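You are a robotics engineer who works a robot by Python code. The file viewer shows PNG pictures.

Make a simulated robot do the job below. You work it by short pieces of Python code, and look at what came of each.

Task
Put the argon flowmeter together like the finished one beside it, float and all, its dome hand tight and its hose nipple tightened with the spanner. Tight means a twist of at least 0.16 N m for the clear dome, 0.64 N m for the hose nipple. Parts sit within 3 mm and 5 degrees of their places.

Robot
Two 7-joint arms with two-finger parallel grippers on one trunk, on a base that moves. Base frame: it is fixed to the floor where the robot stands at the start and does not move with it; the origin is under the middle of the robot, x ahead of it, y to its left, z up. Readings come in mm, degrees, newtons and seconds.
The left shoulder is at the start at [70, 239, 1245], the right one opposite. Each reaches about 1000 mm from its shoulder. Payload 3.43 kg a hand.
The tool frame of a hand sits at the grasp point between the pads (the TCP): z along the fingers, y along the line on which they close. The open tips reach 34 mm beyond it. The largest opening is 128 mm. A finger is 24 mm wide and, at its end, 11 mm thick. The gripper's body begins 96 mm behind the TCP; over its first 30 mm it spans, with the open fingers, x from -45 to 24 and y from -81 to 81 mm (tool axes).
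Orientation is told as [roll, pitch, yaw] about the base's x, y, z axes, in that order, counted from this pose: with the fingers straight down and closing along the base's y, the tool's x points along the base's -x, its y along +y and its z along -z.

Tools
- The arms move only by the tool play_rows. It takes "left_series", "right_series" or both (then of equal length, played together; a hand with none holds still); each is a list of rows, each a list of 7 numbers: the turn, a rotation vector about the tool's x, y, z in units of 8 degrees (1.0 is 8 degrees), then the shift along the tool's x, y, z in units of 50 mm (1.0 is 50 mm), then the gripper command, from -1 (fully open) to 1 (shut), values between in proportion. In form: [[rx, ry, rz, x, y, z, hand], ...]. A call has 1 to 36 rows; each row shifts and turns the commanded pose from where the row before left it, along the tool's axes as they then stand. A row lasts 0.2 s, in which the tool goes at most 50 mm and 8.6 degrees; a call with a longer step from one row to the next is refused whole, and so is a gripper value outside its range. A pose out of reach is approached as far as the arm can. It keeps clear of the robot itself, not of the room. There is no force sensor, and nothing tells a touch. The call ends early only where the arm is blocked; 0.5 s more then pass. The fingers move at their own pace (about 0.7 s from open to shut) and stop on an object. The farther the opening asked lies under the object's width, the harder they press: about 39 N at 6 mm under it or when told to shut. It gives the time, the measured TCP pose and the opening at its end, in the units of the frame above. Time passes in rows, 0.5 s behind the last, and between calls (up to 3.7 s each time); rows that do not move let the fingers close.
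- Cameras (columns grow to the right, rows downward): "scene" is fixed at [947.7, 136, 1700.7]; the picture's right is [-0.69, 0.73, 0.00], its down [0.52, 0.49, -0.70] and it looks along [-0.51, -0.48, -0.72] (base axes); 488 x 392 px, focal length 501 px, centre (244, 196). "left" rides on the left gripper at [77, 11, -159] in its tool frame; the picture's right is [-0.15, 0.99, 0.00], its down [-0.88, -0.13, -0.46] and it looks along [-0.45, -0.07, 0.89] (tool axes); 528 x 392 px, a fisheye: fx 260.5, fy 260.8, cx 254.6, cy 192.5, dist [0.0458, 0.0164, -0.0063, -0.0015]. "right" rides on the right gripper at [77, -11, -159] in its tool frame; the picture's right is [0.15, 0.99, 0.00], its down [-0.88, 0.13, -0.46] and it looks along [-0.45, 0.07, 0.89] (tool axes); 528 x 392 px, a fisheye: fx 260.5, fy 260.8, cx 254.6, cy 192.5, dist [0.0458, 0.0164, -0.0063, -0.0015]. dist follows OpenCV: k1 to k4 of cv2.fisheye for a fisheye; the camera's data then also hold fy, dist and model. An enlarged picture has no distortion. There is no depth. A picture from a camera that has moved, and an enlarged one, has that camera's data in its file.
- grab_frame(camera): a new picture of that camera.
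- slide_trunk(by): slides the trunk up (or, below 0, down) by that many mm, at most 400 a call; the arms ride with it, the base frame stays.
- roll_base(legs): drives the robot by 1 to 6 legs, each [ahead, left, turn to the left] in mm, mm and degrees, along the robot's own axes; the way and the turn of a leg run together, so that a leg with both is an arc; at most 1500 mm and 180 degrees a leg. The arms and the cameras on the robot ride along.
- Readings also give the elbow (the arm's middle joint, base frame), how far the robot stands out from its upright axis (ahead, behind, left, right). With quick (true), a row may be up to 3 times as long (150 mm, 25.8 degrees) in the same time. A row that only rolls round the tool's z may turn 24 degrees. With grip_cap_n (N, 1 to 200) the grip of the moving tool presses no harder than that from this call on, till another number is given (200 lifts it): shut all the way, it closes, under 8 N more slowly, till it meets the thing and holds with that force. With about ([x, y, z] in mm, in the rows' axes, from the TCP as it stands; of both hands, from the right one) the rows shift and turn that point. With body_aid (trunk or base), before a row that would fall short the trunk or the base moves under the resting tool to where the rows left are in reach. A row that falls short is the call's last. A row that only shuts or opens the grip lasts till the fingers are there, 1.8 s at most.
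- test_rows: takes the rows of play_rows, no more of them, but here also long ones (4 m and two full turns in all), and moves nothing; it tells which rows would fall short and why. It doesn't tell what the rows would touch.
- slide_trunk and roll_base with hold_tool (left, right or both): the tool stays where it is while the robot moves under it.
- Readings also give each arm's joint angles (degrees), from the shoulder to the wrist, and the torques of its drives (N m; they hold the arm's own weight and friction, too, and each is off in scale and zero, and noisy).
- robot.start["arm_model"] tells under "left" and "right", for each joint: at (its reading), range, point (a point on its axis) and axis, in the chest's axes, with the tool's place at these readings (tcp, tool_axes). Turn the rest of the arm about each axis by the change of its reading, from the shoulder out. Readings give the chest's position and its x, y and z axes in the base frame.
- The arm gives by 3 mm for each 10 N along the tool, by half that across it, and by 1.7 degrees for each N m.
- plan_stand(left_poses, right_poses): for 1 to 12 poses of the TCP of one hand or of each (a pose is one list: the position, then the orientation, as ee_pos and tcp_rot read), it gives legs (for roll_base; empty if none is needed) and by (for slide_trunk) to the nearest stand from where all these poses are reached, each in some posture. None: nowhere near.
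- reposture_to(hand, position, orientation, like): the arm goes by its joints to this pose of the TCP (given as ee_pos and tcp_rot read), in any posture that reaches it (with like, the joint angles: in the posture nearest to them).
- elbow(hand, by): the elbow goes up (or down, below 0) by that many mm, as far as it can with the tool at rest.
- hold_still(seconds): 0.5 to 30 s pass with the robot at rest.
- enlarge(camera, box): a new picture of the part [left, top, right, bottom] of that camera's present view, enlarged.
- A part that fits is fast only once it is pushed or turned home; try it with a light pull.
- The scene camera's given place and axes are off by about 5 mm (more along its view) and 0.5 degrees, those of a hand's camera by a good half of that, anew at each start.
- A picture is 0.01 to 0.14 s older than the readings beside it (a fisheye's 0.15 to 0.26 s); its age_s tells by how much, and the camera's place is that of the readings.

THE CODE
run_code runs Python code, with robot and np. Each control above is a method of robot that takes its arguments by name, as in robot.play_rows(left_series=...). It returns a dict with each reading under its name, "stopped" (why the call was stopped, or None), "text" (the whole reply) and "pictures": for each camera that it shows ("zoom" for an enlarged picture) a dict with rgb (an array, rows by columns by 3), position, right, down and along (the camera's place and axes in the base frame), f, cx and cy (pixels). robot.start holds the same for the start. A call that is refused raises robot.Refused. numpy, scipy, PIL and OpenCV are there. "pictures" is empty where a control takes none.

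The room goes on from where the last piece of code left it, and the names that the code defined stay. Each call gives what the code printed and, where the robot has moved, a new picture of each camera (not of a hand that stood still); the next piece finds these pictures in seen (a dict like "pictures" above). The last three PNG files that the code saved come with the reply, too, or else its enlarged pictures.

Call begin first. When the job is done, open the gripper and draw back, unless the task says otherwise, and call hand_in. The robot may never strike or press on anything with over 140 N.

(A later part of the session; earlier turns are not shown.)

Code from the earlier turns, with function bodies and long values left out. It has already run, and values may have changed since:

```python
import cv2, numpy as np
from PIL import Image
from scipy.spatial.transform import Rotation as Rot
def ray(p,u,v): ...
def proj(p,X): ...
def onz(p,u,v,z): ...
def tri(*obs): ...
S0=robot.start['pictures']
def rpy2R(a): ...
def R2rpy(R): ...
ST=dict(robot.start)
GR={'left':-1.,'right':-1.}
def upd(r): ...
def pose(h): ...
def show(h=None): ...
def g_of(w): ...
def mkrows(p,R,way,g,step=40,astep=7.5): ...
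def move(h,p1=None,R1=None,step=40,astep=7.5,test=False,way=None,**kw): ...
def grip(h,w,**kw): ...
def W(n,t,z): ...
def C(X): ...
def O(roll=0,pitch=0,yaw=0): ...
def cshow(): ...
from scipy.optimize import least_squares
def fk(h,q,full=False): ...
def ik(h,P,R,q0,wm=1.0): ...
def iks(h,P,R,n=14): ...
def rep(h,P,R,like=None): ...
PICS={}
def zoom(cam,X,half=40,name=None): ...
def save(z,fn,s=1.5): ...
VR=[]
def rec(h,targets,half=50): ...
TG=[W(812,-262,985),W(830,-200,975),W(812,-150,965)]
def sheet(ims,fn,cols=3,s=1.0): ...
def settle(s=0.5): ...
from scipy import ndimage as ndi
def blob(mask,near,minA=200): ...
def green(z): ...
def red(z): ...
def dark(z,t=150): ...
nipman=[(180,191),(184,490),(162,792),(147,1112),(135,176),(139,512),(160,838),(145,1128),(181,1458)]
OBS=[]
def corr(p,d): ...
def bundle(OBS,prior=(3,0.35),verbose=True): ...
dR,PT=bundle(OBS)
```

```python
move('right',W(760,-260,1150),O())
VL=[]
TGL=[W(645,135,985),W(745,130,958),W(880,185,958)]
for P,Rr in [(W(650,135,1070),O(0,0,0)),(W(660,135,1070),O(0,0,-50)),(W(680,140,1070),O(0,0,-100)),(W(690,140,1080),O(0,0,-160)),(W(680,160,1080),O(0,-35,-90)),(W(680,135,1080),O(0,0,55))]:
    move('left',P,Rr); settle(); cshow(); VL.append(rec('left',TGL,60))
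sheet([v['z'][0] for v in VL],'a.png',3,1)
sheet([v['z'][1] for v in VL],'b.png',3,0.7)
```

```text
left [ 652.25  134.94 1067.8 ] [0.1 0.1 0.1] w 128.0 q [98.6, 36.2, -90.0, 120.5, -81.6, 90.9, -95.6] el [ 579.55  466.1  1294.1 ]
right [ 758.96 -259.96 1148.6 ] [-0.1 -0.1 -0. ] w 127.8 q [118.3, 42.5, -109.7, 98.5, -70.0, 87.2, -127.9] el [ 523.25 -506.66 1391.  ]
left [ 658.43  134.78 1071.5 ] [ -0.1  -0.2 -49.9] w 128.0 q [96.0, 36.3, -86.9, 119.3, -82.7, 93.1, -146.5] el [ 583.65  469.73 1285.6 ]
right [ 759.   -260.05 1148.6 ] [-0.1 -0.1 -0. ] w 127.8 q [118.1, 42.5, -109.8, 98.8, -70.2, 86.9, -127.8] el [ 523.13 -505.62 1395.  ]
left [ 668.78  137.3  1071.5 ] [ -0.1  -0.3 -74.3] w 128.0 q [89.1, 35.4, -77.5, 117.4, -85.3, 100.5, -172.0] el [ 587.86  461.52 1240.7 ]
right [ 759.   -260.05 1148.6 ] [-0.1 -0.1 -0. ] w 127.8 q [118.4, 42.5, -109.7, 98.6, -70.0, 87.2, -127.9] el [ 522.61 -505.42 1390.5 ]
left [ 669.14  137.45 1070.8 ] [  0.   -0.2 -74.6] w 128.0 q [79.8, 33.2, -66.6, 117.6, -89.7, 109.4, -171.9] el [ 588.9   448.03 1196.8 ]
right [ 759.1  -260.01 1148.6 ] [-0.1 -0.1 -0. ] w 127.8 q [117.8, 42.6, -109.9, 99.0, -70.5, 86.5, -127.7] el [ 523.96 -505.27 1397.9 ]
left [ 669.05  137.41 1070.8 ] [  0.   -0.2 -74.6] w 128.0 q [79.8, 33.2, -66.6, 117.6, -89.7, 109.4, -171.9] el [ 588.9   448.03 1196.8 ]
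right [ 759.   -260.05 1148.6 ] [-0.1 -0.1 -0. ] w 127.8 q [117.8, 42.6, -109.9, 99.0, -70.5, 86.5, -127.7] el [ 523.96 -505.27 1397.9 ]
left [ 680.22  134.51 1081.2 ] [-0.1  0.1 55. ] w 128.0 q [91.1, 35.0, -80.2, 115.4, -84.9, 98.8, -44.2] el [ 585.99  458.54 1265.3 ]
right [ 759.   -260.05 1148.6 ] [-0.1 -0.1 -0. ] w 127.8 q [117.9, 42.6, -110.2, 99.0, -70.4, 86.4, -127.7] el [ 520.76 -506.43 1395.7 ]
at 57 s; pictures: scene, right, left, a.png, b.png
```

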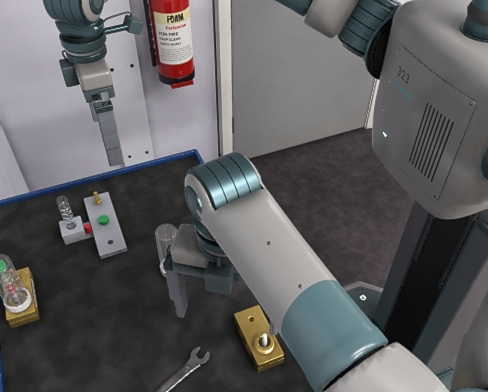

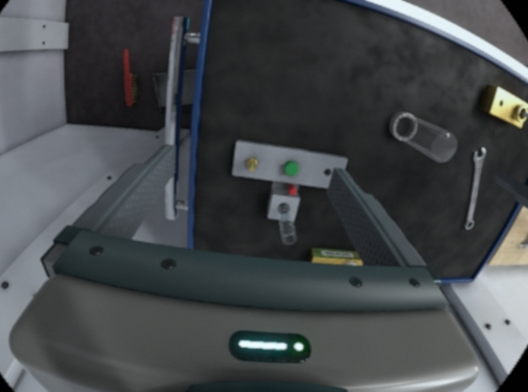

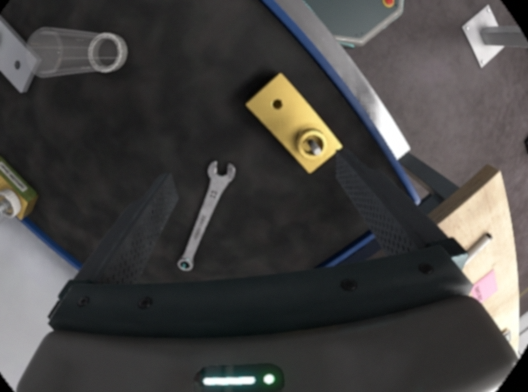

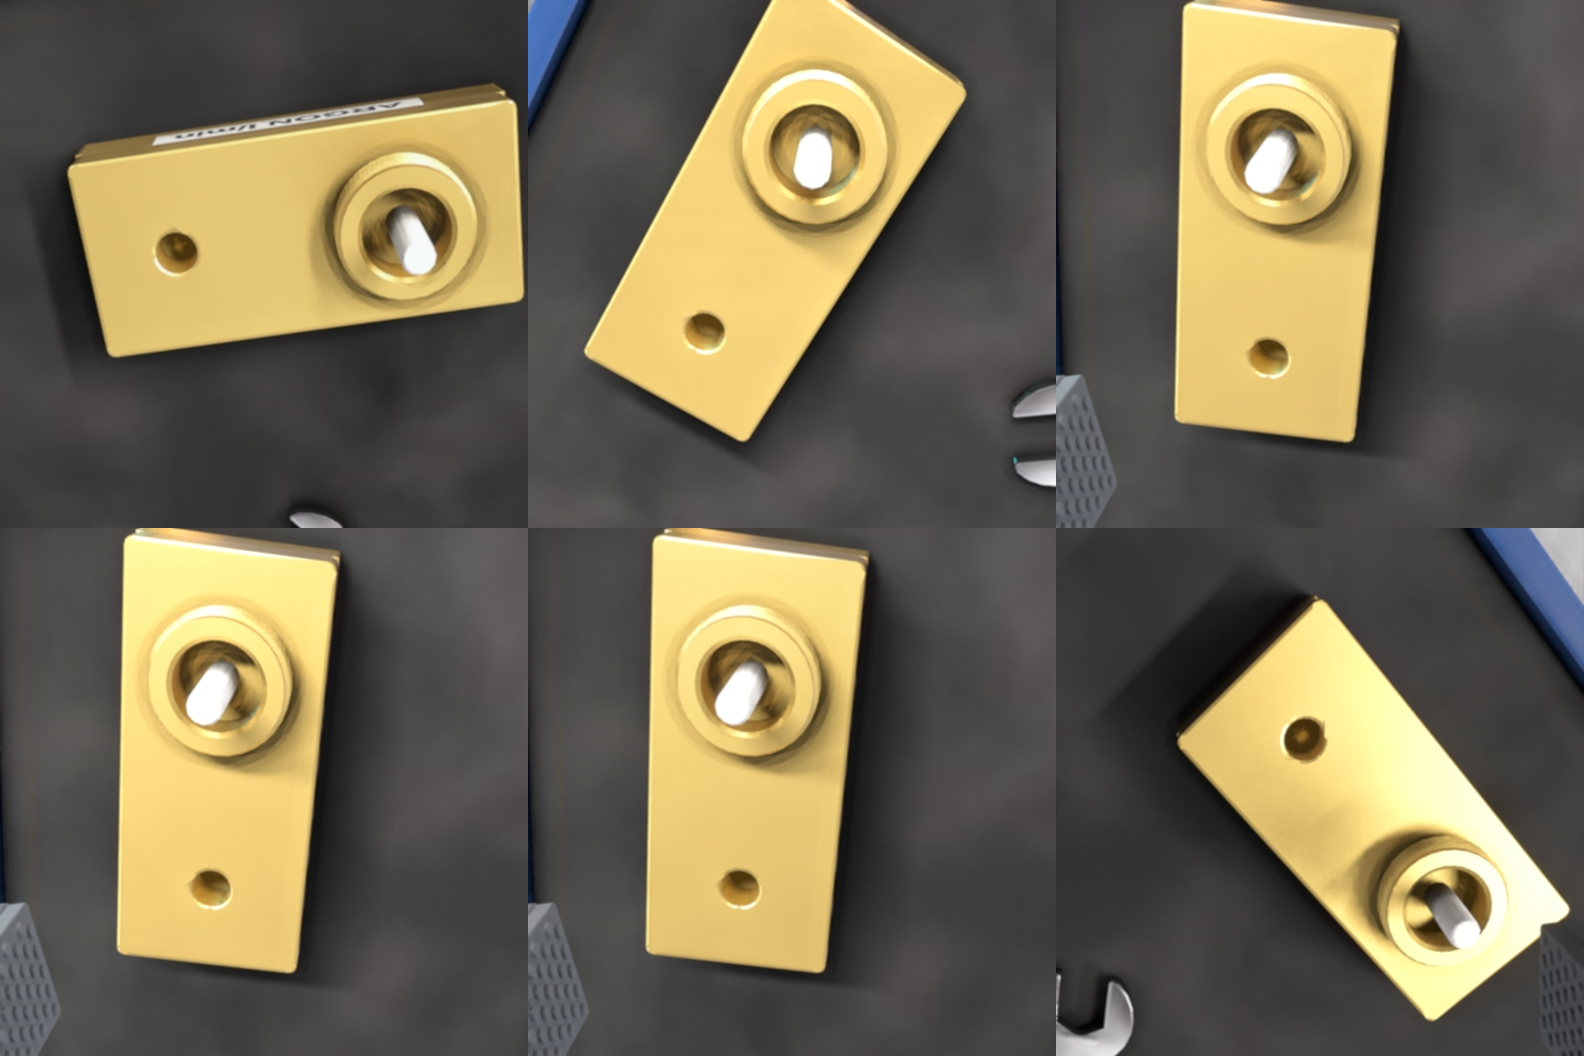

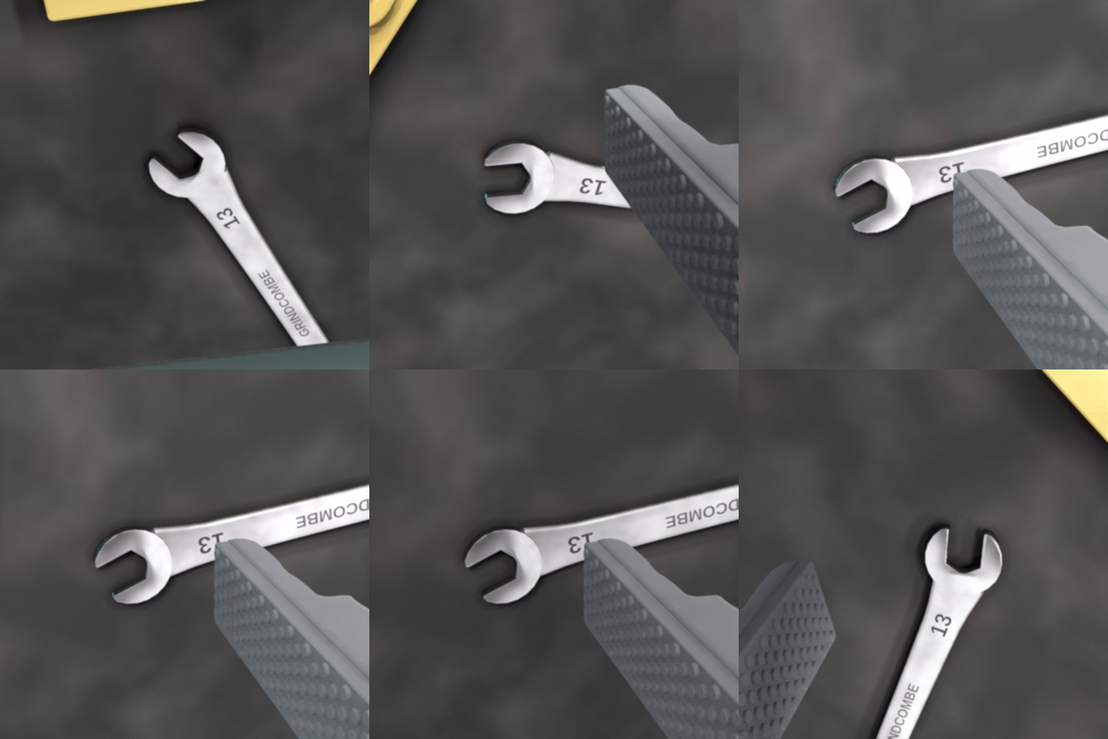

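```python
def move(h,p1=None,R1=None,step=40,astep=7.5,test=False,way=None,**kw):
    p,R=pose(h)
    if way is None:
        if p1 is None: p1=p
        if R1 is None: R1=R
        R1=np.array(R1,float)
        if R1.shape==(3,): R1=rpy2R(R1)
        way=[(p1,R1)]
    rows=mkrows(p,R,way,GR[h],step,astep)
    if test:
        r=robot.test_rows(**{h+'_series':rows[:36]}); print(r['text']); return r
    for i in range(0,len(rows),36):
        r=upd(robot.play_rows(**{h+'_series':rows[i:i+36]},**kw))
        if r.get('stopped'): break
    p,R=pose(h); e=np.linalg.norm(p-way[-1][0]); a=np.degrees(Rot.from_matrix(R.T@way[-1][1]).magnitude())
    if e>5 or a>2: print('!! off by',round(e,1),round(a,1),'\n',r['text'][:400])
    return r
del VL[4]
for P,Rr in [(W(660,135,1080),O(0,0,110)),(W(660,135,1080),O(0,0,170)),(W(660,135,1080),O(0,0,60)),(W(650,135,1060),O(0,-35,0)),(W(660,140,1060),O(0,-35,-45))]:
    move('left',P,Rr); settle(); cshow(); VL.append(rec('left',TGL,60))
sheet([v['z'][0] for v in VL[5:]],'a.png',3,1)
```

```text
left [ 660.62  134.75 1081.4 ] [  0.   -0.2 109.9] w 128.0 q [92.3, 35.6, -81.5, 118.9, -83.7, 97.8, 13.7] el [ 586.01  463.78 1269.  ]
right [ 758.96 -259.96 1148.7 ] [-0.1 -0.1 -0. ] w 127.8 q [117.6, 42.6, -109.8, 99.0, -70.6, 86.5, -127.7] el [ 523.84 -508.26 1397.  ]
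left [ 658.59  136.16 1079.1 ] [  0.2  -0.3 170. ] w 128.0 q [95.1, 36.0, -84.3, 118.8, -82.2, 95.5, 73.3] el [ 582.88  463.95 1279.2 ]
right [ 759.   -260.05 1148.6 ] [-0.1 -0.1 -0. ] w 127.8 q [118.1, 42.5, -109.6, 98.6, -70.1, 87.1, -127.9] el [ 521.09 -506.94 1394.3 ]
left [ 661.52  134.92 1079.7 ] [ 0.  -0.2 60.1] w 128.0 q [90.6, 35.3, -79.2, 118.8, -84.5, 99.6, -35.9] el [ 590.2   461.89 1259.1 ]
right [ 759.   -260.05 1148.6 ] [-0.1 -0.1 -0. ] w 127.8 q [117.8, 42.6, -109.8, 98.9, -70.5, 86.7, -127.7] el [ 521.04 -510.35 1396.9 ]
left [ 650.23  134.83 1060.9 ] [  0.1 -35.    0.1] w 128.0 q [96.3, 35.7, -94.5, 144.4, -121.2, 96.9, -72.1] el [ 587.65  465.03 1280.  ]
right [ 758.96 -259.96 1148.6 ] [-0.1 -0.1 -0. ] w 127.8 q [118.2, 42.5, -109.6, 98.5, -70.1, 87.2, -127.9] el [ 520.89 -503.98 1394.  ]
!! off by 11.1 45.2 
 time_s: 70.3
left_ee_pos: [650.3, -134.5, 1060.9]
left_tcp_rot: [0.1, -35.0, -23.3]
left_grip_width: 128.0
left_joint angles: [96.3, 35.7, -94.5, 144.4, -121.2, 96.9, -72.1]
left_joint torques: [17.42, -0.83, 4.18, -0.18, -0.79, 0.16, 0.2]
left_elbow: [724.0, 193.4, 1280.0]
left hand out of reach, approached as far as the arm can: row 1 (row 1: joint 4 at its end (1 is at the shoulder); short by 1
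left [ 650.23  134.83 1060.9 ] [  0.1 -35.    0.1] w 128.0 q [96.3, 35.7, -94.5, 144.4, -121.2, 96.9, -72.1] el [ 587.65  465.03 1280.  ]
right [ 759.   -260.05 1148.6 ] [-0.1 -0.1 -0. ] w 127.8 q [118.2, 42.5, -109.6, 98.5, -70.1, 87.2, -127.9] el [ 520.89 -503.98 1394.  ]
at 71 s; pictures: scene, left, a.png
```

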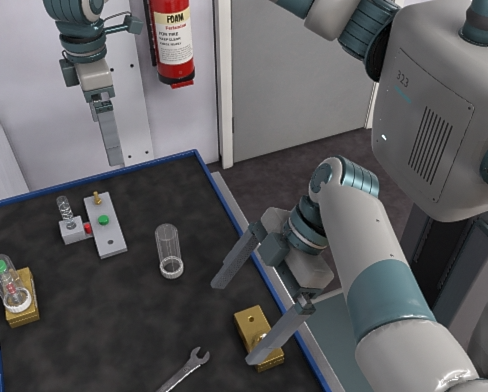

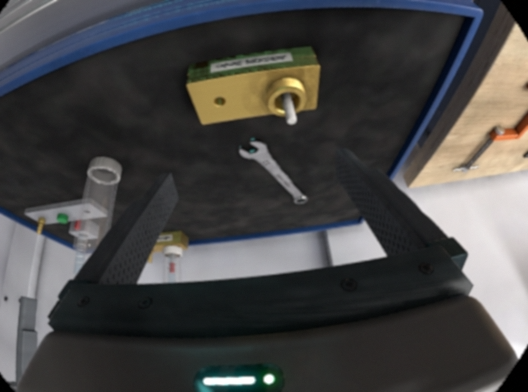

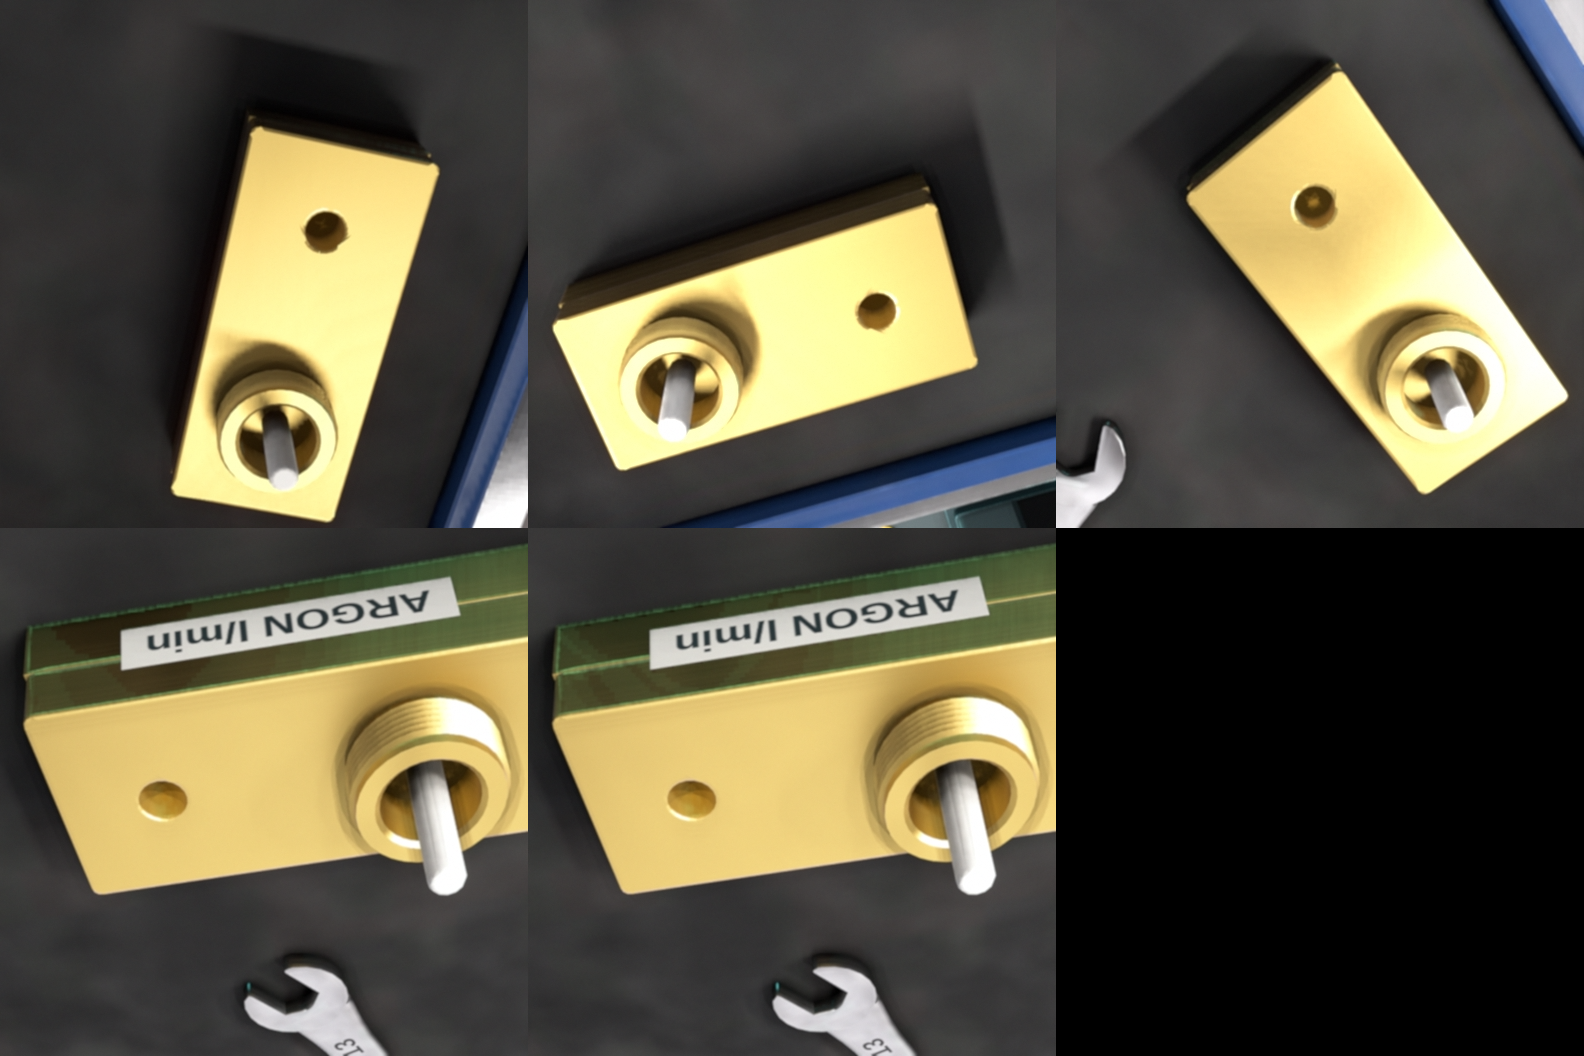

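```python
move('left',W(680,150,1120),O(0,0,0))
pk=[dict(hole=(176,252),pin=(418,258),mm=(69,168),pm=(109,356),pp=(523,300),mp=(514,97)),
dict(hole=(176,332),pin=(286,171),mm=(56,351),pm=(217,442),pp=(439,93)),
dict(hole=(213,358),pin=(207,177),mm=(119,421),pm=(297,442),pp=(340,35)),
dict(hole=(211,361),pin=(204,180),mm=(117,424),pm=(296,445),pp=(338,38)),
dict(hole=(249,211),pin=(409,405),mm=(263,70),pm=(122,215),pp=(376,493),mp=(515,383)),
dict(hole=(325,231),pin=(284,475),mm=(439,167),pm=(252,127),pp=(172,493),mp=(332,522)),
dict(hole=(349,311),pin=(145,427),pm=(407,202),mm=(450,365),mp=(92,471),pp=(24,325)),
dict(hole=(259,206),pin=(402,416),mm=(284,69),pm=(130,198),pp=(367,494),mp=(513,398)),
dict(hole=(163,274),pin=(447,350),mm=(24,190),pm=(97,367))]
OBL=[(VL[k]['z'][0],n,np.array(uv,float)) for k,d in enumerate(pk) for n,uv in d.items()]
dL,PB=bundle(OBL)
DC={'left':dL,'right':dR}
```

```text
delta [ 2.21 -5.14  2.66 -0.21 -0.25 -0.66] sd [0.79 1.19 1.49 0.24 0.19 0.25]
rms mm 0.5179751266522788
hole [-0.14  0.05]; pin [-0.36 -0.14]; mm [-0.45 -0.51]; pm [0.13 0.06]; pp [-0.05  0.07]; mp [0.32 0.59]; hole [ 1.09 -0.02]; pin [ 0.33 -0.28]; mm [0.99 0.21]; pm [0.98 0.1 ]; pp [1.16 0.02]; hole [0.17 0.24]; pin [-0.17 -0.03]; mm [ 0.54 -0.01]; pm [0.19 0.31]; pp [-0.03 -0.02]; hole [0.21 0.3 ]; pin [-0.13  0.11]; mm [0.66 0.12]; pm [0.05 0.27]; pp [-0.31  0.07]; hole [-0.57 -0.62]; pin [-0.93 -0.63]; mm [-0.03 -0.64]; pm [-0.79 -0.83]; pp [-0.59 -0.55]; mp [-0.35 -0.62]; hole [0.57 0.29]; pin [0.14 0.53]; mm [0.63 0.12]; pm [0.6  0.24]; pp [0.67 0.01]; mp [ 0.44 -0.06]; hole [-0.65  0.96]; pin [-0.85  0.67]; pm [-1.02  1.02]; mm [-0.92  0.86]; mp [-0.83  0.31]; pp [-0.44  0.49]; hole [-0.43 -0.62]; pin [-0.69 -0.09]; mm [-0.2  -0.82]; pm [-0.69 -0.84]; pp [-0.19 -0.12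]; mp [-0.05 -0.34]; hole [ 0.62 -0.31]; pin [ 0.06 -0.06]; mm [0.53 0.25]; pm [ 0.85 -0.28]; 
hole [632.57 116.63 985.01]
mm [610.68  96.61 984.57]
mp [610.24 193.36 985.11]
pin [ 632.3   167.48 1014.84]
pm [654.92  96.83 985.11]
pp [654.18 193.4  985.54]
at 72 s; pictures: scene, left
```

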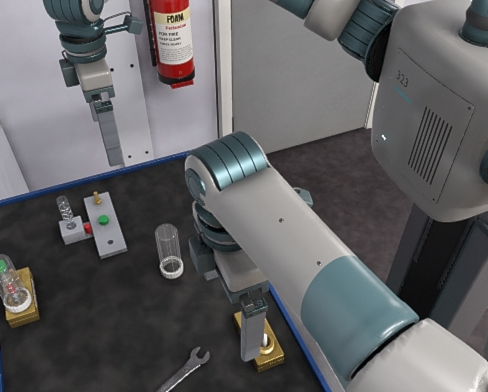

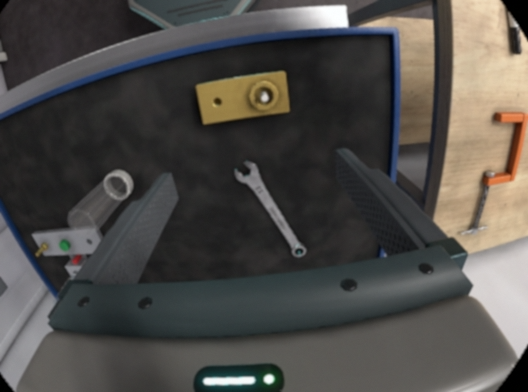

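```python
def cz(z,h): return corr(z,DC[h])
def draw(z,h,pts=(),lines=(),s=1.5,col=(255,0,255)):
    q=cz(z,h) if h in DC else z
    im=cv2.resize(z['rgb'].astype(np.uint8),None,fx=s,fy=s,interpolation=cv2.INTER_CUBIC)
    f=lambda X:tuple(np.round(((proj(q,X)+0.5)*s-0.5)*16).astype(int).tolist())
    for X in pts: cv2.circle(im,f(X),2*16,col,-1,cv2.LINE_AA,4)
    for L in lines:
        for a,b in zip(L[:-1],L[1:]): cv2.line(im,f(a),f(b),col,1,cv2.LINE_AA,4)
    return im
FT={}
ims=[]
for h in ['right','left']:
    p,R=pose(h); w=ST[h+'_grip_width']/2
    for sy in (-1,1):
        pts=[p+R@np.array([sx*12,sy*w,34]) for sx in (-1,1)]
        z=zoom(h,p+R@np.array([0,sy*w,28]),30); FT[h,sy]=(z,p,R,w)
        ims.append(draw(z,h,pts,s=1))
sheet(ims,'a.png',2)
```

```text
at 72 s; pictures: a.png
```

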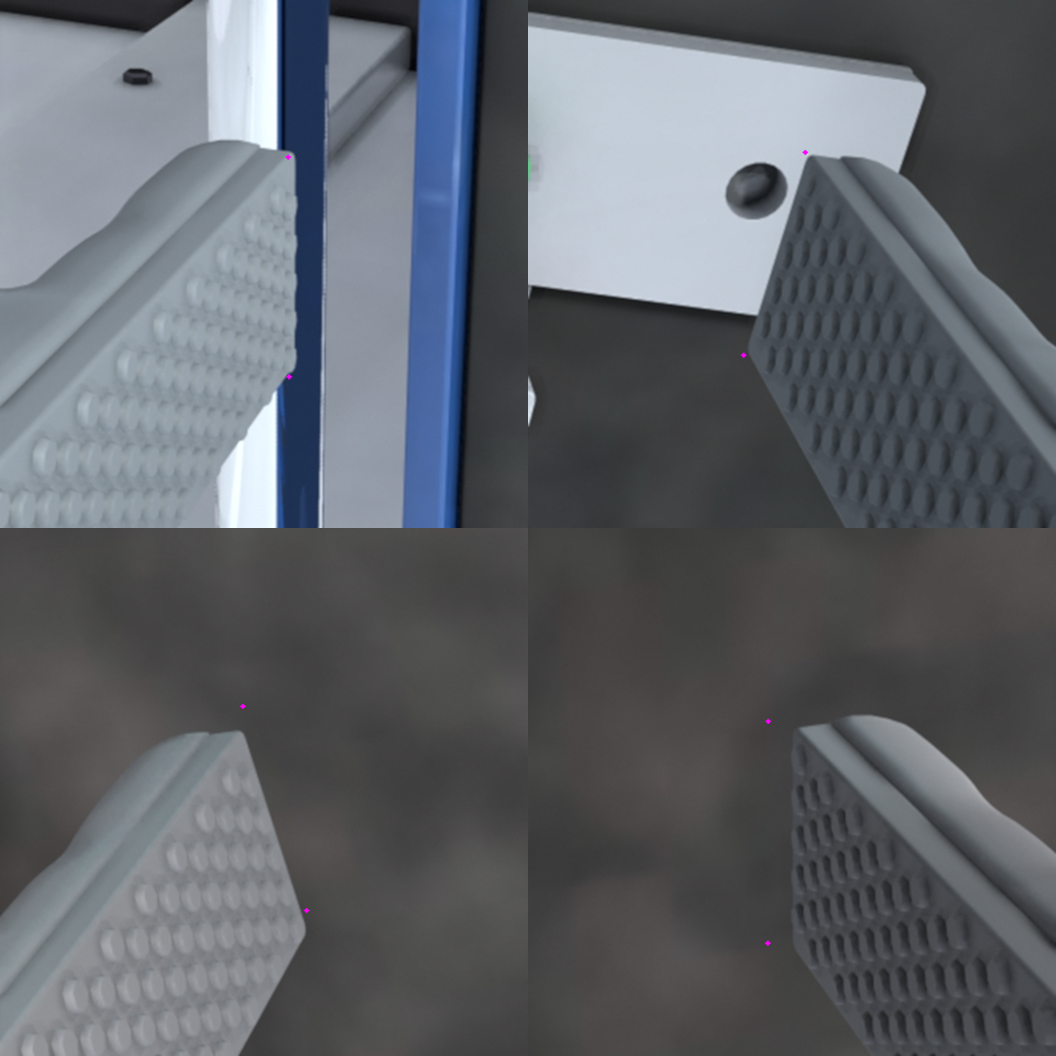

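```python
FP={('right',-1):[(294,153),(296,370)],('right',1):[(283,154),(220,349)],('left',-1):[(243,203),(306,405)],('left',1):[(268,200),(266,415)]}
def vkey(z): return tuple(np.round(z['position'],1))+tuple(np.round(z['along'],4))
def vadj(q,e,dist=180):
    # pose noise about the TCP
    q=dict(q); Rr=Rot.from_rotvec(np.radians(e[3:])).as_matrix(); c=q['position']+dist*np.array(q['along'])
    q['position']=c+Rr@(q['position']-c)+e[:3]
    for k in('right','down','along'): q[k]=Rr@q[k]
    return q
def bundle2(OBS,h,sp=0.25):
    names=sorted(set(o[1] for o in OBS)); vs=sorted(set(vkey(o[0]) for o in OBS))
    X0=[tri(*[(o[0],*o[2]) for o in OBS if o[1]==n])[0] for n in names]; N=6+3*len(names)
    def f(x):
        r=[]
        for z,n,uv in OBS:
            X=x[6+3*names.index(n):9+3*names.index(n)]; k=vs.index(vkey(z))
            q=vadj(corr(z,x[:6]),x[N+6*k:N+6*k+6]); r+=list((proj(q,X)-uv)/q['f']*((X-q['position'])@q['along'])/sp)
        for sy in(-1,1):
            z,p,R,w=FT[h,sy]; q=corr(z,x[:6])
            for sx,uv in zip((1,-1),FP[h,sy]):
                X=p+R@np.array([sx*11.6,sy*w,34]); r+=list((proj(q,X)-uv)/q['f']*200/0.3)
        e=x[N:].reshape(-1,6)
        return np.r_[r,x[:3]/3,x[3:6]/0.35,(e[:,:3]/0.5).ravel(),(e[:,3:]/0.12).ravel()]
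    s=least_squares(f,np.r_[np.zeros(6),np.ravel(X0),np.zeros(6*len(vs))])
    cov=np.linalg.inv(s.jac.T@s.jac); sd=np.sqrt(np.diag(cov))
    print('delta',s.x[:6],'sd',sd[:6]); n=2*len(OBS)
    print('rms',np.sqrt((s.fun[:n]**2).mean())*sp,'fingers',s.fun[n:n+8]*0.3)
    print(s.x[N:].reshape(-1,6))
    P={n:s.x[6+3*i:9+3*i] for i,n in enumerate(names)}
    for i,n in enumerate(P): print(n,C(P[n]),sd[6+3*i:9+3*i])
    return s.x[:6],P
dR,PT=bundle2(OBS,'right',0.35); dL,PB=bundle2(OBL,'left')
DC={'left':dL,'right':dR}
```

```text
delta [-1.38 -0.99  1.91  0.05  0.27  0.27] sd [0.68 0.72 0.48 0.19 0.16 0.11]
rms 0.22928949559166908 fingers [-0.03  0.25 -0.26 -0.15 -0.25 -0.09  0.02 -0.  ]
[[ 0.68 -0.25  0.4  -0.01 -0.1  -0.06]
 [-0.58  0.59 -0.54  0.07  0.07  0.  ]
 [-0.33 -0.26 -0.14 -0.04  0.04 -0.02]
 [ 0.46  0.22 -0.04  0.03 -0.05  0.  ]
 [-0.24 -0.08 -0.02 -0.    0.04 -0.01]
 [-0.01  0.01 -0.03  0.    0.01  0.04]
 [ 0.39  0.26  0.41  0.03 -0.05 -0.02]
 [ 0.02 -0.02 -0.03  0.   -0.    0.02]
 [-0.37 -0.47 -0.01 -0.07  0.05  0.04]]
green [ 807.14 -200.28  974.65] [0.25 0.24 0.87]
hole [ 807.54 -146.12  968.43] [0.33 0.32 0.95]
nip [ 807.42 -255.    997.7 ] [0.24 0.27 0.72]
red [ 839.87 -192.12  973.53] [0.3  0.27 0.98]
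delta [-0.79 -6.78  7.07 -0.23  0.2   0.15] sd [0.58 0.66 0.45 0.18 0.15 0.12]
rms 0.1605726893025908 fingers [-0.39 -0.06 -0.15 -0.22 -0.5  -0.26 -0.26  0.06]
[[-0.22  1.05 -0.65  0.06  0.02 -0.02]
 [ 0.47  0.16  0.27  0.01 -0.03 -0.08]
 [-0.33 -0.33  0.37 -0.    0.05 -0.03]
 [-0.53 -0.44 -0.4  -0.05  0.04 -0.04]
 [-0.71  0.45  0.04 -0.    0.06  0.03]
 [ 1.3  -0.15  0.26 -0.03 -0.1   0.01]
 [ 0.35 -0.71  0.16 -0.05 -0.02  0.04]
 [ 0.25 -0.81  0.01 -0.05 -0.01  0.09]
 [-0.58  0.77 -0.06  0.11  0.    0.03]]
hole [632.71 117.03 982.99] [0.22 0.23 0.68]
mm [610.86  97.46 982.46] [0.27 0.27 0.69]
mp [611.22 193.03 983.62] [0.3  0.38 0.9 ]
pin [ 632.97  167.19 1012.73] [0.23 0.23 0.56]
pm [654.61  97.23 982.99] [0.22 0.25 0.71]
pp [654.86 192.62 983.91] [0.27 0.26 0.77]
at 72 s; pictures: none, as the robot has not moved
```

```python
V2=[]
TG2=[W(865,-200,1030),W(845,-195,975),W(724,-51,1010),W(984,-80,1040)]
for P,Rr in [(W(830,-200,1090),O(0,-45,0)),(W(850,-200,1100),O(0,-40,50)),(W(760,-100,1120),O(0,-35,50))]:
    move('right',P,Rr); settle(); cshow(); V2.append(rec('right',TG2,55))
sheet([z for v in V2 for z in v['z']],'a.png',4,0.8)
```

```text
left [ 680.07  149.48 1119.6 ] [0.  0.  0.1] w 128.0 q [101.1, 36.8, -85.9, 114.0, -77.7, 96.1, -101.7] el [ 575.56  470.04 1315.3 ]
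right [ 831.95 -200.48 1091.3 ] [  0.1 -44.9  -0.1] w 127.8 q [110.4, 42.2, -113.8, 120.9, -129.3, 67.9, -89.2] el [ 542.08 -502.33 1350.4 ]
!! off by 4.6 3.4 
 time_s: 77.6
left_ee_pos: [683.4, -133.1, 1119.7]
left_tcp_rot: [0.0, 0.0, -23.3]
left_grip_width: 128.0
left_joint angles: [101.4, 36.9, -86.6, 114.1, -77.7, 95.5, -101.8]
left_joint torques: [19.95, -1.52, 5.11, -1.2, -0.1, -0.17, 0.18]
left_elbow: [713.0, 202.5, 1316.9]
right_ee_pos: [696.8, -519.2, 1098.5]
right_tcp_rot: [-0.3, -40.4, 23.4]
right_grip_width: 127.8
right_joint angles: [105.5, 5
left [ 680.09  149.93 1119.6 ] [0.  0.  0.1] w 128.0 q [101.4, 36.9, -86.6, 114.1, -77.7, 95.5, -101.8] el [ 574.85  469.41 1318.5 ]
right [ 845.69 -199.77 1098.4 ] [ -0.3 -40.3  46.8] w 127.8 q [105.5, 51.3, -106.1, 105.2, -87.2, 43.5, -172.1] el [ 503.17 -553.92 1313.6 ]
left [ 680.12  150.37 1119.5 ] [0.  0.  0.1] w 128.0 q [101.4, 36.9, -86.6, 114.1, -77.7, 95.5, -101.8] el [ 574.85  469.41 1318.5 ]
right [ 761.33  -99.74 1119.7 ] [  0.  -35.   49.9] w 127.8 q [110.1, 43.6, -104.6, 118.3, -93.8, 50.9, -151.2] el [ 535.08 -511.57 1347.1 ]
at 80 s; pictures: scene, right, a.png
```

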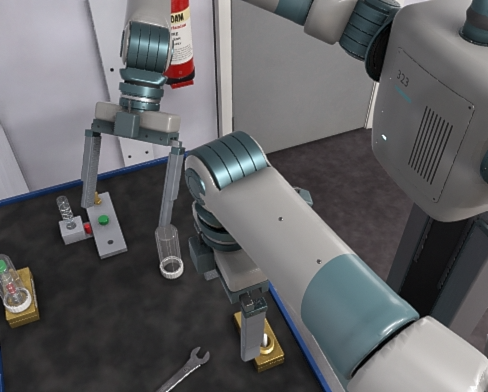

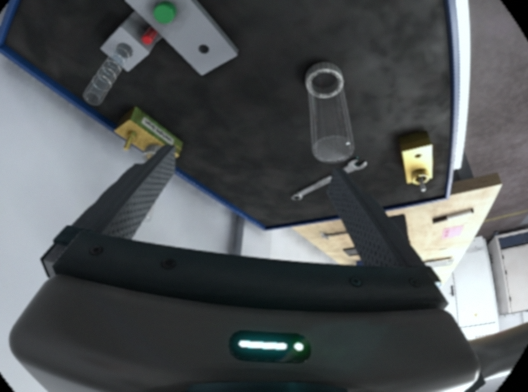

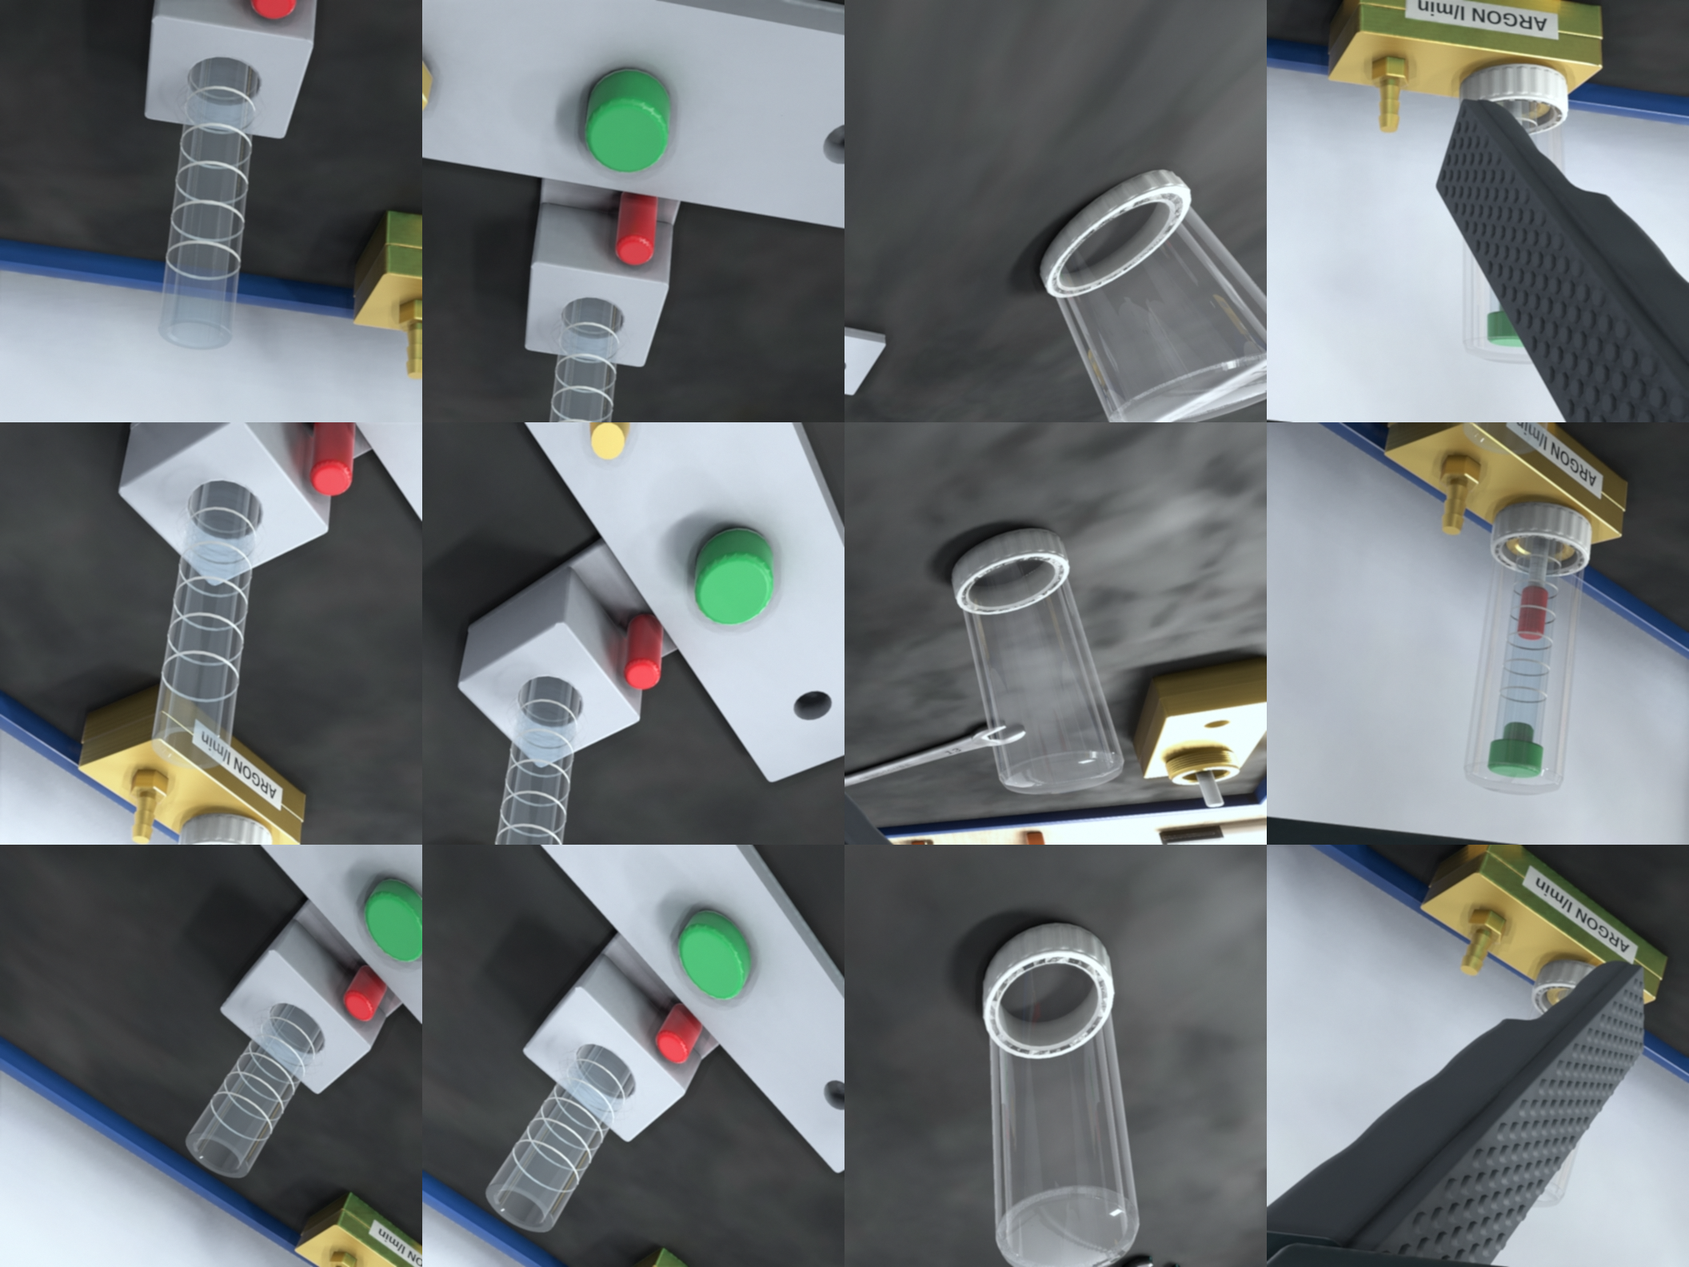

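```python
def T(*obs,h='right'):
    X,e=tri(*[(cz(z,h),u,v) for z,u,v in obs]); return C(X),e
def s2(vi,zi,u,v): return (V2[vi]['z'][zi],u/0.8-528*zi,v/0.8-528*vi)
print('tube top',T(s2(0,0,196,329),s2(1,0,192,745),s2(2,0,217,1150)))
print('holder hole',T(s2(0,0,224,80),s2(1,0,226,508),s2(2,0,297,1028)))
print('hold mm',T(s2(0,1,532,263),s2(1,1,563,622),s2(2,1,582,988)))
print('hold pm',T(s2(0,1,526,349),s2(1,1,459,686),s2(2,1,523,1050)))
print('hold mp',T(s2(0,1,669,283),s2(1,1,641,719),s2(2,1,686,1093)))
print('float top',T(s2(0,1,634,249),s2(1,1,642,674),s2(2,1,673,1047)))
print('green top',T(s2(0,1,626,135),s2(1,1,732,590),s2(2,1,712,962)))
print('dome ring',T(s2(0,2,1118,239),s2(1,2,1013,582),s2(2,2,1049,1003)))
print('dome top',T(s2(1,2,1061,770),s2(2,2,1067,1232)))
print('fin nip top',T(s2(0,3,1388,126),s2(1,3,1452,528),s2(2,3,1471,967),(PICS['fin1'],197,255)))
print('fin cap top',T(s2(1,3,1514,765),(PICS['fin1'],331,467)))
print('fin float top',T(s2(1,3,1530,632),(PICS['fin1'],336,329)))
print('fin dome top',T(s2(1,3,1513,777),(PICS['fin1'],331,478)))
print('fin ring top',T(s2(1,3,1541,550),(PICS['fin1'],340,246)))
print('fin corner',T(s2(0,3,1329,66),s2(1,3,1385,447),s2(2,3,1421,902),(PICS['fin1'],146,229)))
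```

```text
tube top (array([ 867.9 , -200.94, 1055.31]), [0.86, 0.47, 0.92])
holder hole (array([ 868.09, -200.51,  983.48]), [1.25, 1.18, 1.4])
hold mm (array([ 848.78, -219.61,  984.15]), [1.72, 1.11, 2.14])
hold pm (array([ 886.92, -219.99,  984.54]), [1.3, 0.86, 1.43])
hold mp (array([ 849.17, -180.61,  983.53]), [1.35, 1.13, 1.67])
float top (array([ 841.5 , -192.31,  980.69]), [1.46, 0.93, 1.74])
green top (array([ 809.42, -200.38,  978.27]), [1.33, 0.72, 1.56])
dome ring (array([719.08, -45.56, 969.13]), [0.43, 0.54, 0.85])
dome top (array([ 719.94,  -44.97, 1061.25]), [0.86, 0.86])
fin nip top (array([ 976.17, -112.1 , 1011.09]), [1.3, 0.93, 2.24, 1.67])
fin cap top (array([ 977.12,  -62.95, 1086.25]), [1.33, 1.33])
fin float top (array([ 977.1 ,  -62.75, 1033.17]), [1.25, 1.25])
fin dome top (array([ 976.72,  -63.01, 1090.6 ]), [1.11, 1.11])
fin ring top (array([976.75, -62.33, 997.25]), [1.24, 1.24])
fin corner (array([1000.  , -131.07,  979.49]), [1.96, 1.17, 1.46, 3.05])
at 80 s; pictures: none, as the robot has not moved
```

```python
RH=O(0,52,90)
print(C(RH[:,0]),C(RH[:,1]),C(RH[:,2]))
tip=W(633,181,967); PH=tip-34*RH[:,2]; print(C(PH))
_=iks('left',PH,RH)
move('left',way=[(W(640,260,1090),O(0,20,90)),(PH-60*RH[:,2],RH),(PH,RH)],test=True)
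print('R pin'); _=iks('right',W(633,167,1130),O())
print('R spanner'); _=iks('right',W(815,157,990),O())
for i in range(6):
    r=robot.hold_still(seconds=0.5); print(r['right_joint torques'],r['right_ee_pos'],r['right_tcp_rot'])
```

```text
[-0.   -0.62  0.79] [-1.  0.  0.] [-0.   -0.79 -0.62]
[633.   207.79 987.93]
[ 55.  67. -64. 119. -65.  54. -55.] elbow [ 386.  625. 1142.]
[116.  -9. 145. 119. -98. -87.  -2.] elbow [ 614.  196. 1407.]
[ 26.  51. -21. 119. -79.  79. -46.] elbow [ 372.  565. 1004.]
[ 51.  66. -59. 119. 114. -56. 126.] elbow [ 384.  623. 1130.]
[ 27.  51. -21. 119. 102. -79. 134.] elbow [ 372.  568. 1007.]
every row is in reach
R pin
[113.  -5. -97.  90. -67.  81. -88.] elbow [ 613. -169. 1404.]
[106.  -4. -89.  90. 106. -89.  95.] elbow [ 628. -171. 1360.]
R spanner
[ 91. -10. -95.  53.  94. -86.  63.] elbow [ 636. -129. 1247.]
[  92.  -10.  -98.   53.  -83.   85. -117.] elbow [ 636. -128. 1254.]
[24.38, -2.24, 10.04, -2.08, -0.2, -0.55, 0.05] [659.1, -394.1, 1119.6] [0.1, -35.0, 26.4]
[24.58, -2.75, 9.87, -2.17, -0.2, -0.56, 0.08] [659.1, -394.1, 1119.6] [0.1, -35.0, 26.4]
[24.75, -2.77, 10.2, -2.13, -0.21, -0.56, 0.05] [659.1, -394.1, 1119.6] [0.1, -35.0, 26.4]
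[24.51, -3.01, 9.96, -2.26, -0.2, -0.55, 0.09] [659.1, -394.1, 1119.6] [0.1, -35.0, 26.4]
[24.49, -2.75, 10.01, -2.19, -0.19, -0.57, 0.07] [659.1, -394.1, 1119.6] [0.1, -35.0, 26.4]
[24.28, -2.89, 10.16, -2.12, -0.2, -0.57, 0.05] [659.1, -394.1, 1119.6] [0.1, -35.0, 26.4]
at 83 s; pictures: scene
```

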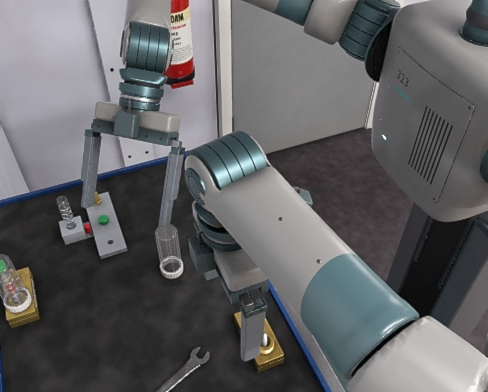

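```python
print('post',C(onz(S0['right'],468,38,0)),C(onz(S0['left'],500,8,0)))
print('bench corner',C(tri((S0['left'],373,103),(VL[4]['full'],499,169))[0]),tri((S0['left'],373,103),(VL[4]['full'],499,169))[1])
print('scene cam',C(S0['scene']['position']))
sheet([VL[k]['full'] for k in (1,2,5,6)]+[V2[1]['full'],V2[2]['full']],'a.png',2)
```

```text
post [-490.16  672.17    0.  ] [-615.87 1601.44    0.  ]
bench corner [388.69 469.32 908.26] [1.81, 1.81]
scene cam [ 815.74  501.19 1700.7 ]
at 83 s; pictures: a.png
```

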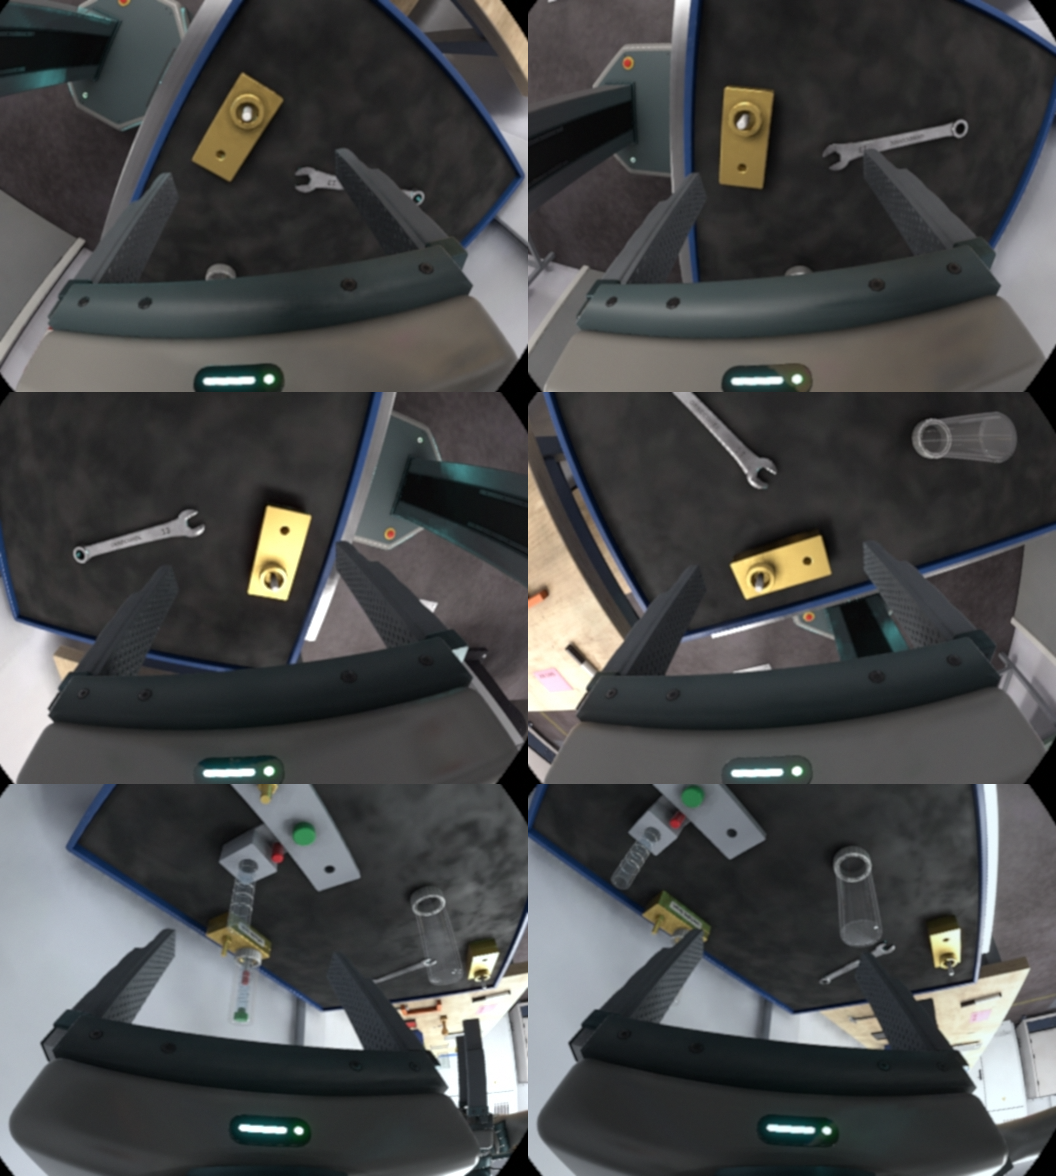

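```python
move('right',W(790,-240,1130),O(0,0,0))
GR['left']=g_of(70)
move('left',way=[(W(640,260,1100),O(0,20,90)),(PH-50*RH[:,2],RH)]); settle(); cshow()
z=zoom('left',W(633,170,985),70); save(z,'a.png',1)
```

```text
left [ 632.52  247.78 1017.9 ] [ 0.4 52.1 90.2] w 69.4 q [76.3, 73.9, -86.5, 117.6, -51.9, 51.8, -65.0] el [ 364.55  642.42 1210.8 ]
right [ 789.85 -239.18 1131.4 ] [-0.1  0.   0.2] w 127.8 q [117.4, 37.4, -113.5, 92.9, -69.0, 83.2, -130.4] el [ 542.31 -474.66 1397.5 ]
at 91 s; pictures: scene, right, left, a.png
```

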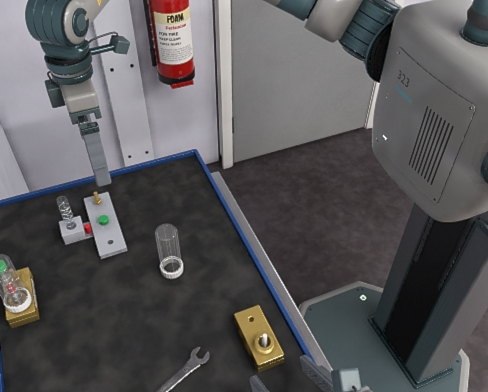

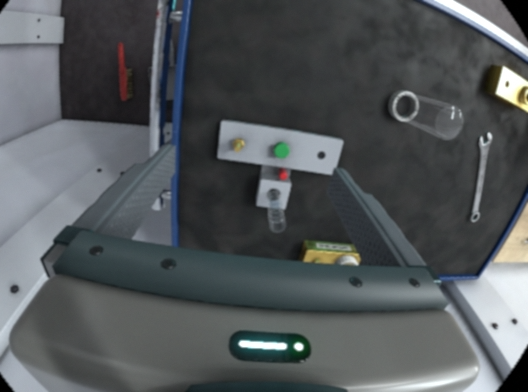

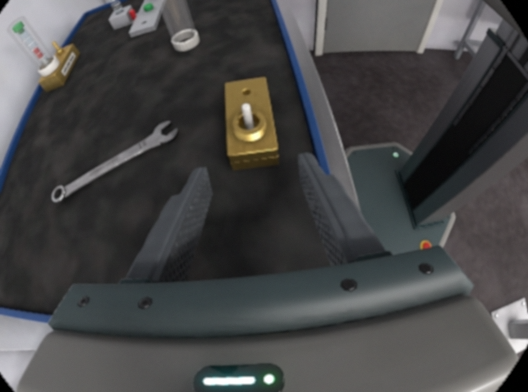

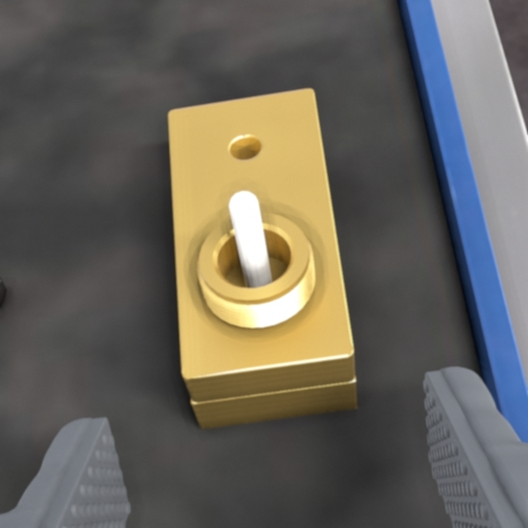

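```python
def circ(n,t,z,r,k=36): return [W(n+r*np.cos(a),t+r*np.sin(a),z) for a in np.linspace(0,2*np.pi,k+1)]
def rect(n0,n1,t0,t1,z): return [W(n0,t0,z),W(n1,t0,z),W(n1,t1,z),W(n0,t1,z),W(n0,t0,z)]
HOLE=np.array([632.7,117.0]); PIN=np.array([632.9,167.1]); ZT=983.
def bodylines(): return [rect(610.8,654.8,97,193,ZT),rect(610.8,654.8,97,193,955)[2:4],circ(*HOLE,ZT,4.5),circ(*PIN,ZT+30,3.5),circ(*PIN,ZT+11,9),circ(*PIN,ZT+11,14),circ(*PIN,ZT,15)]
z=zoom('left',W(633,160,985),50)
Image.fromarray(draw(z,'left',lines=bodylines(),s=2)).save('a.png')
```

```text
at 91 s; pictures: a.png
```

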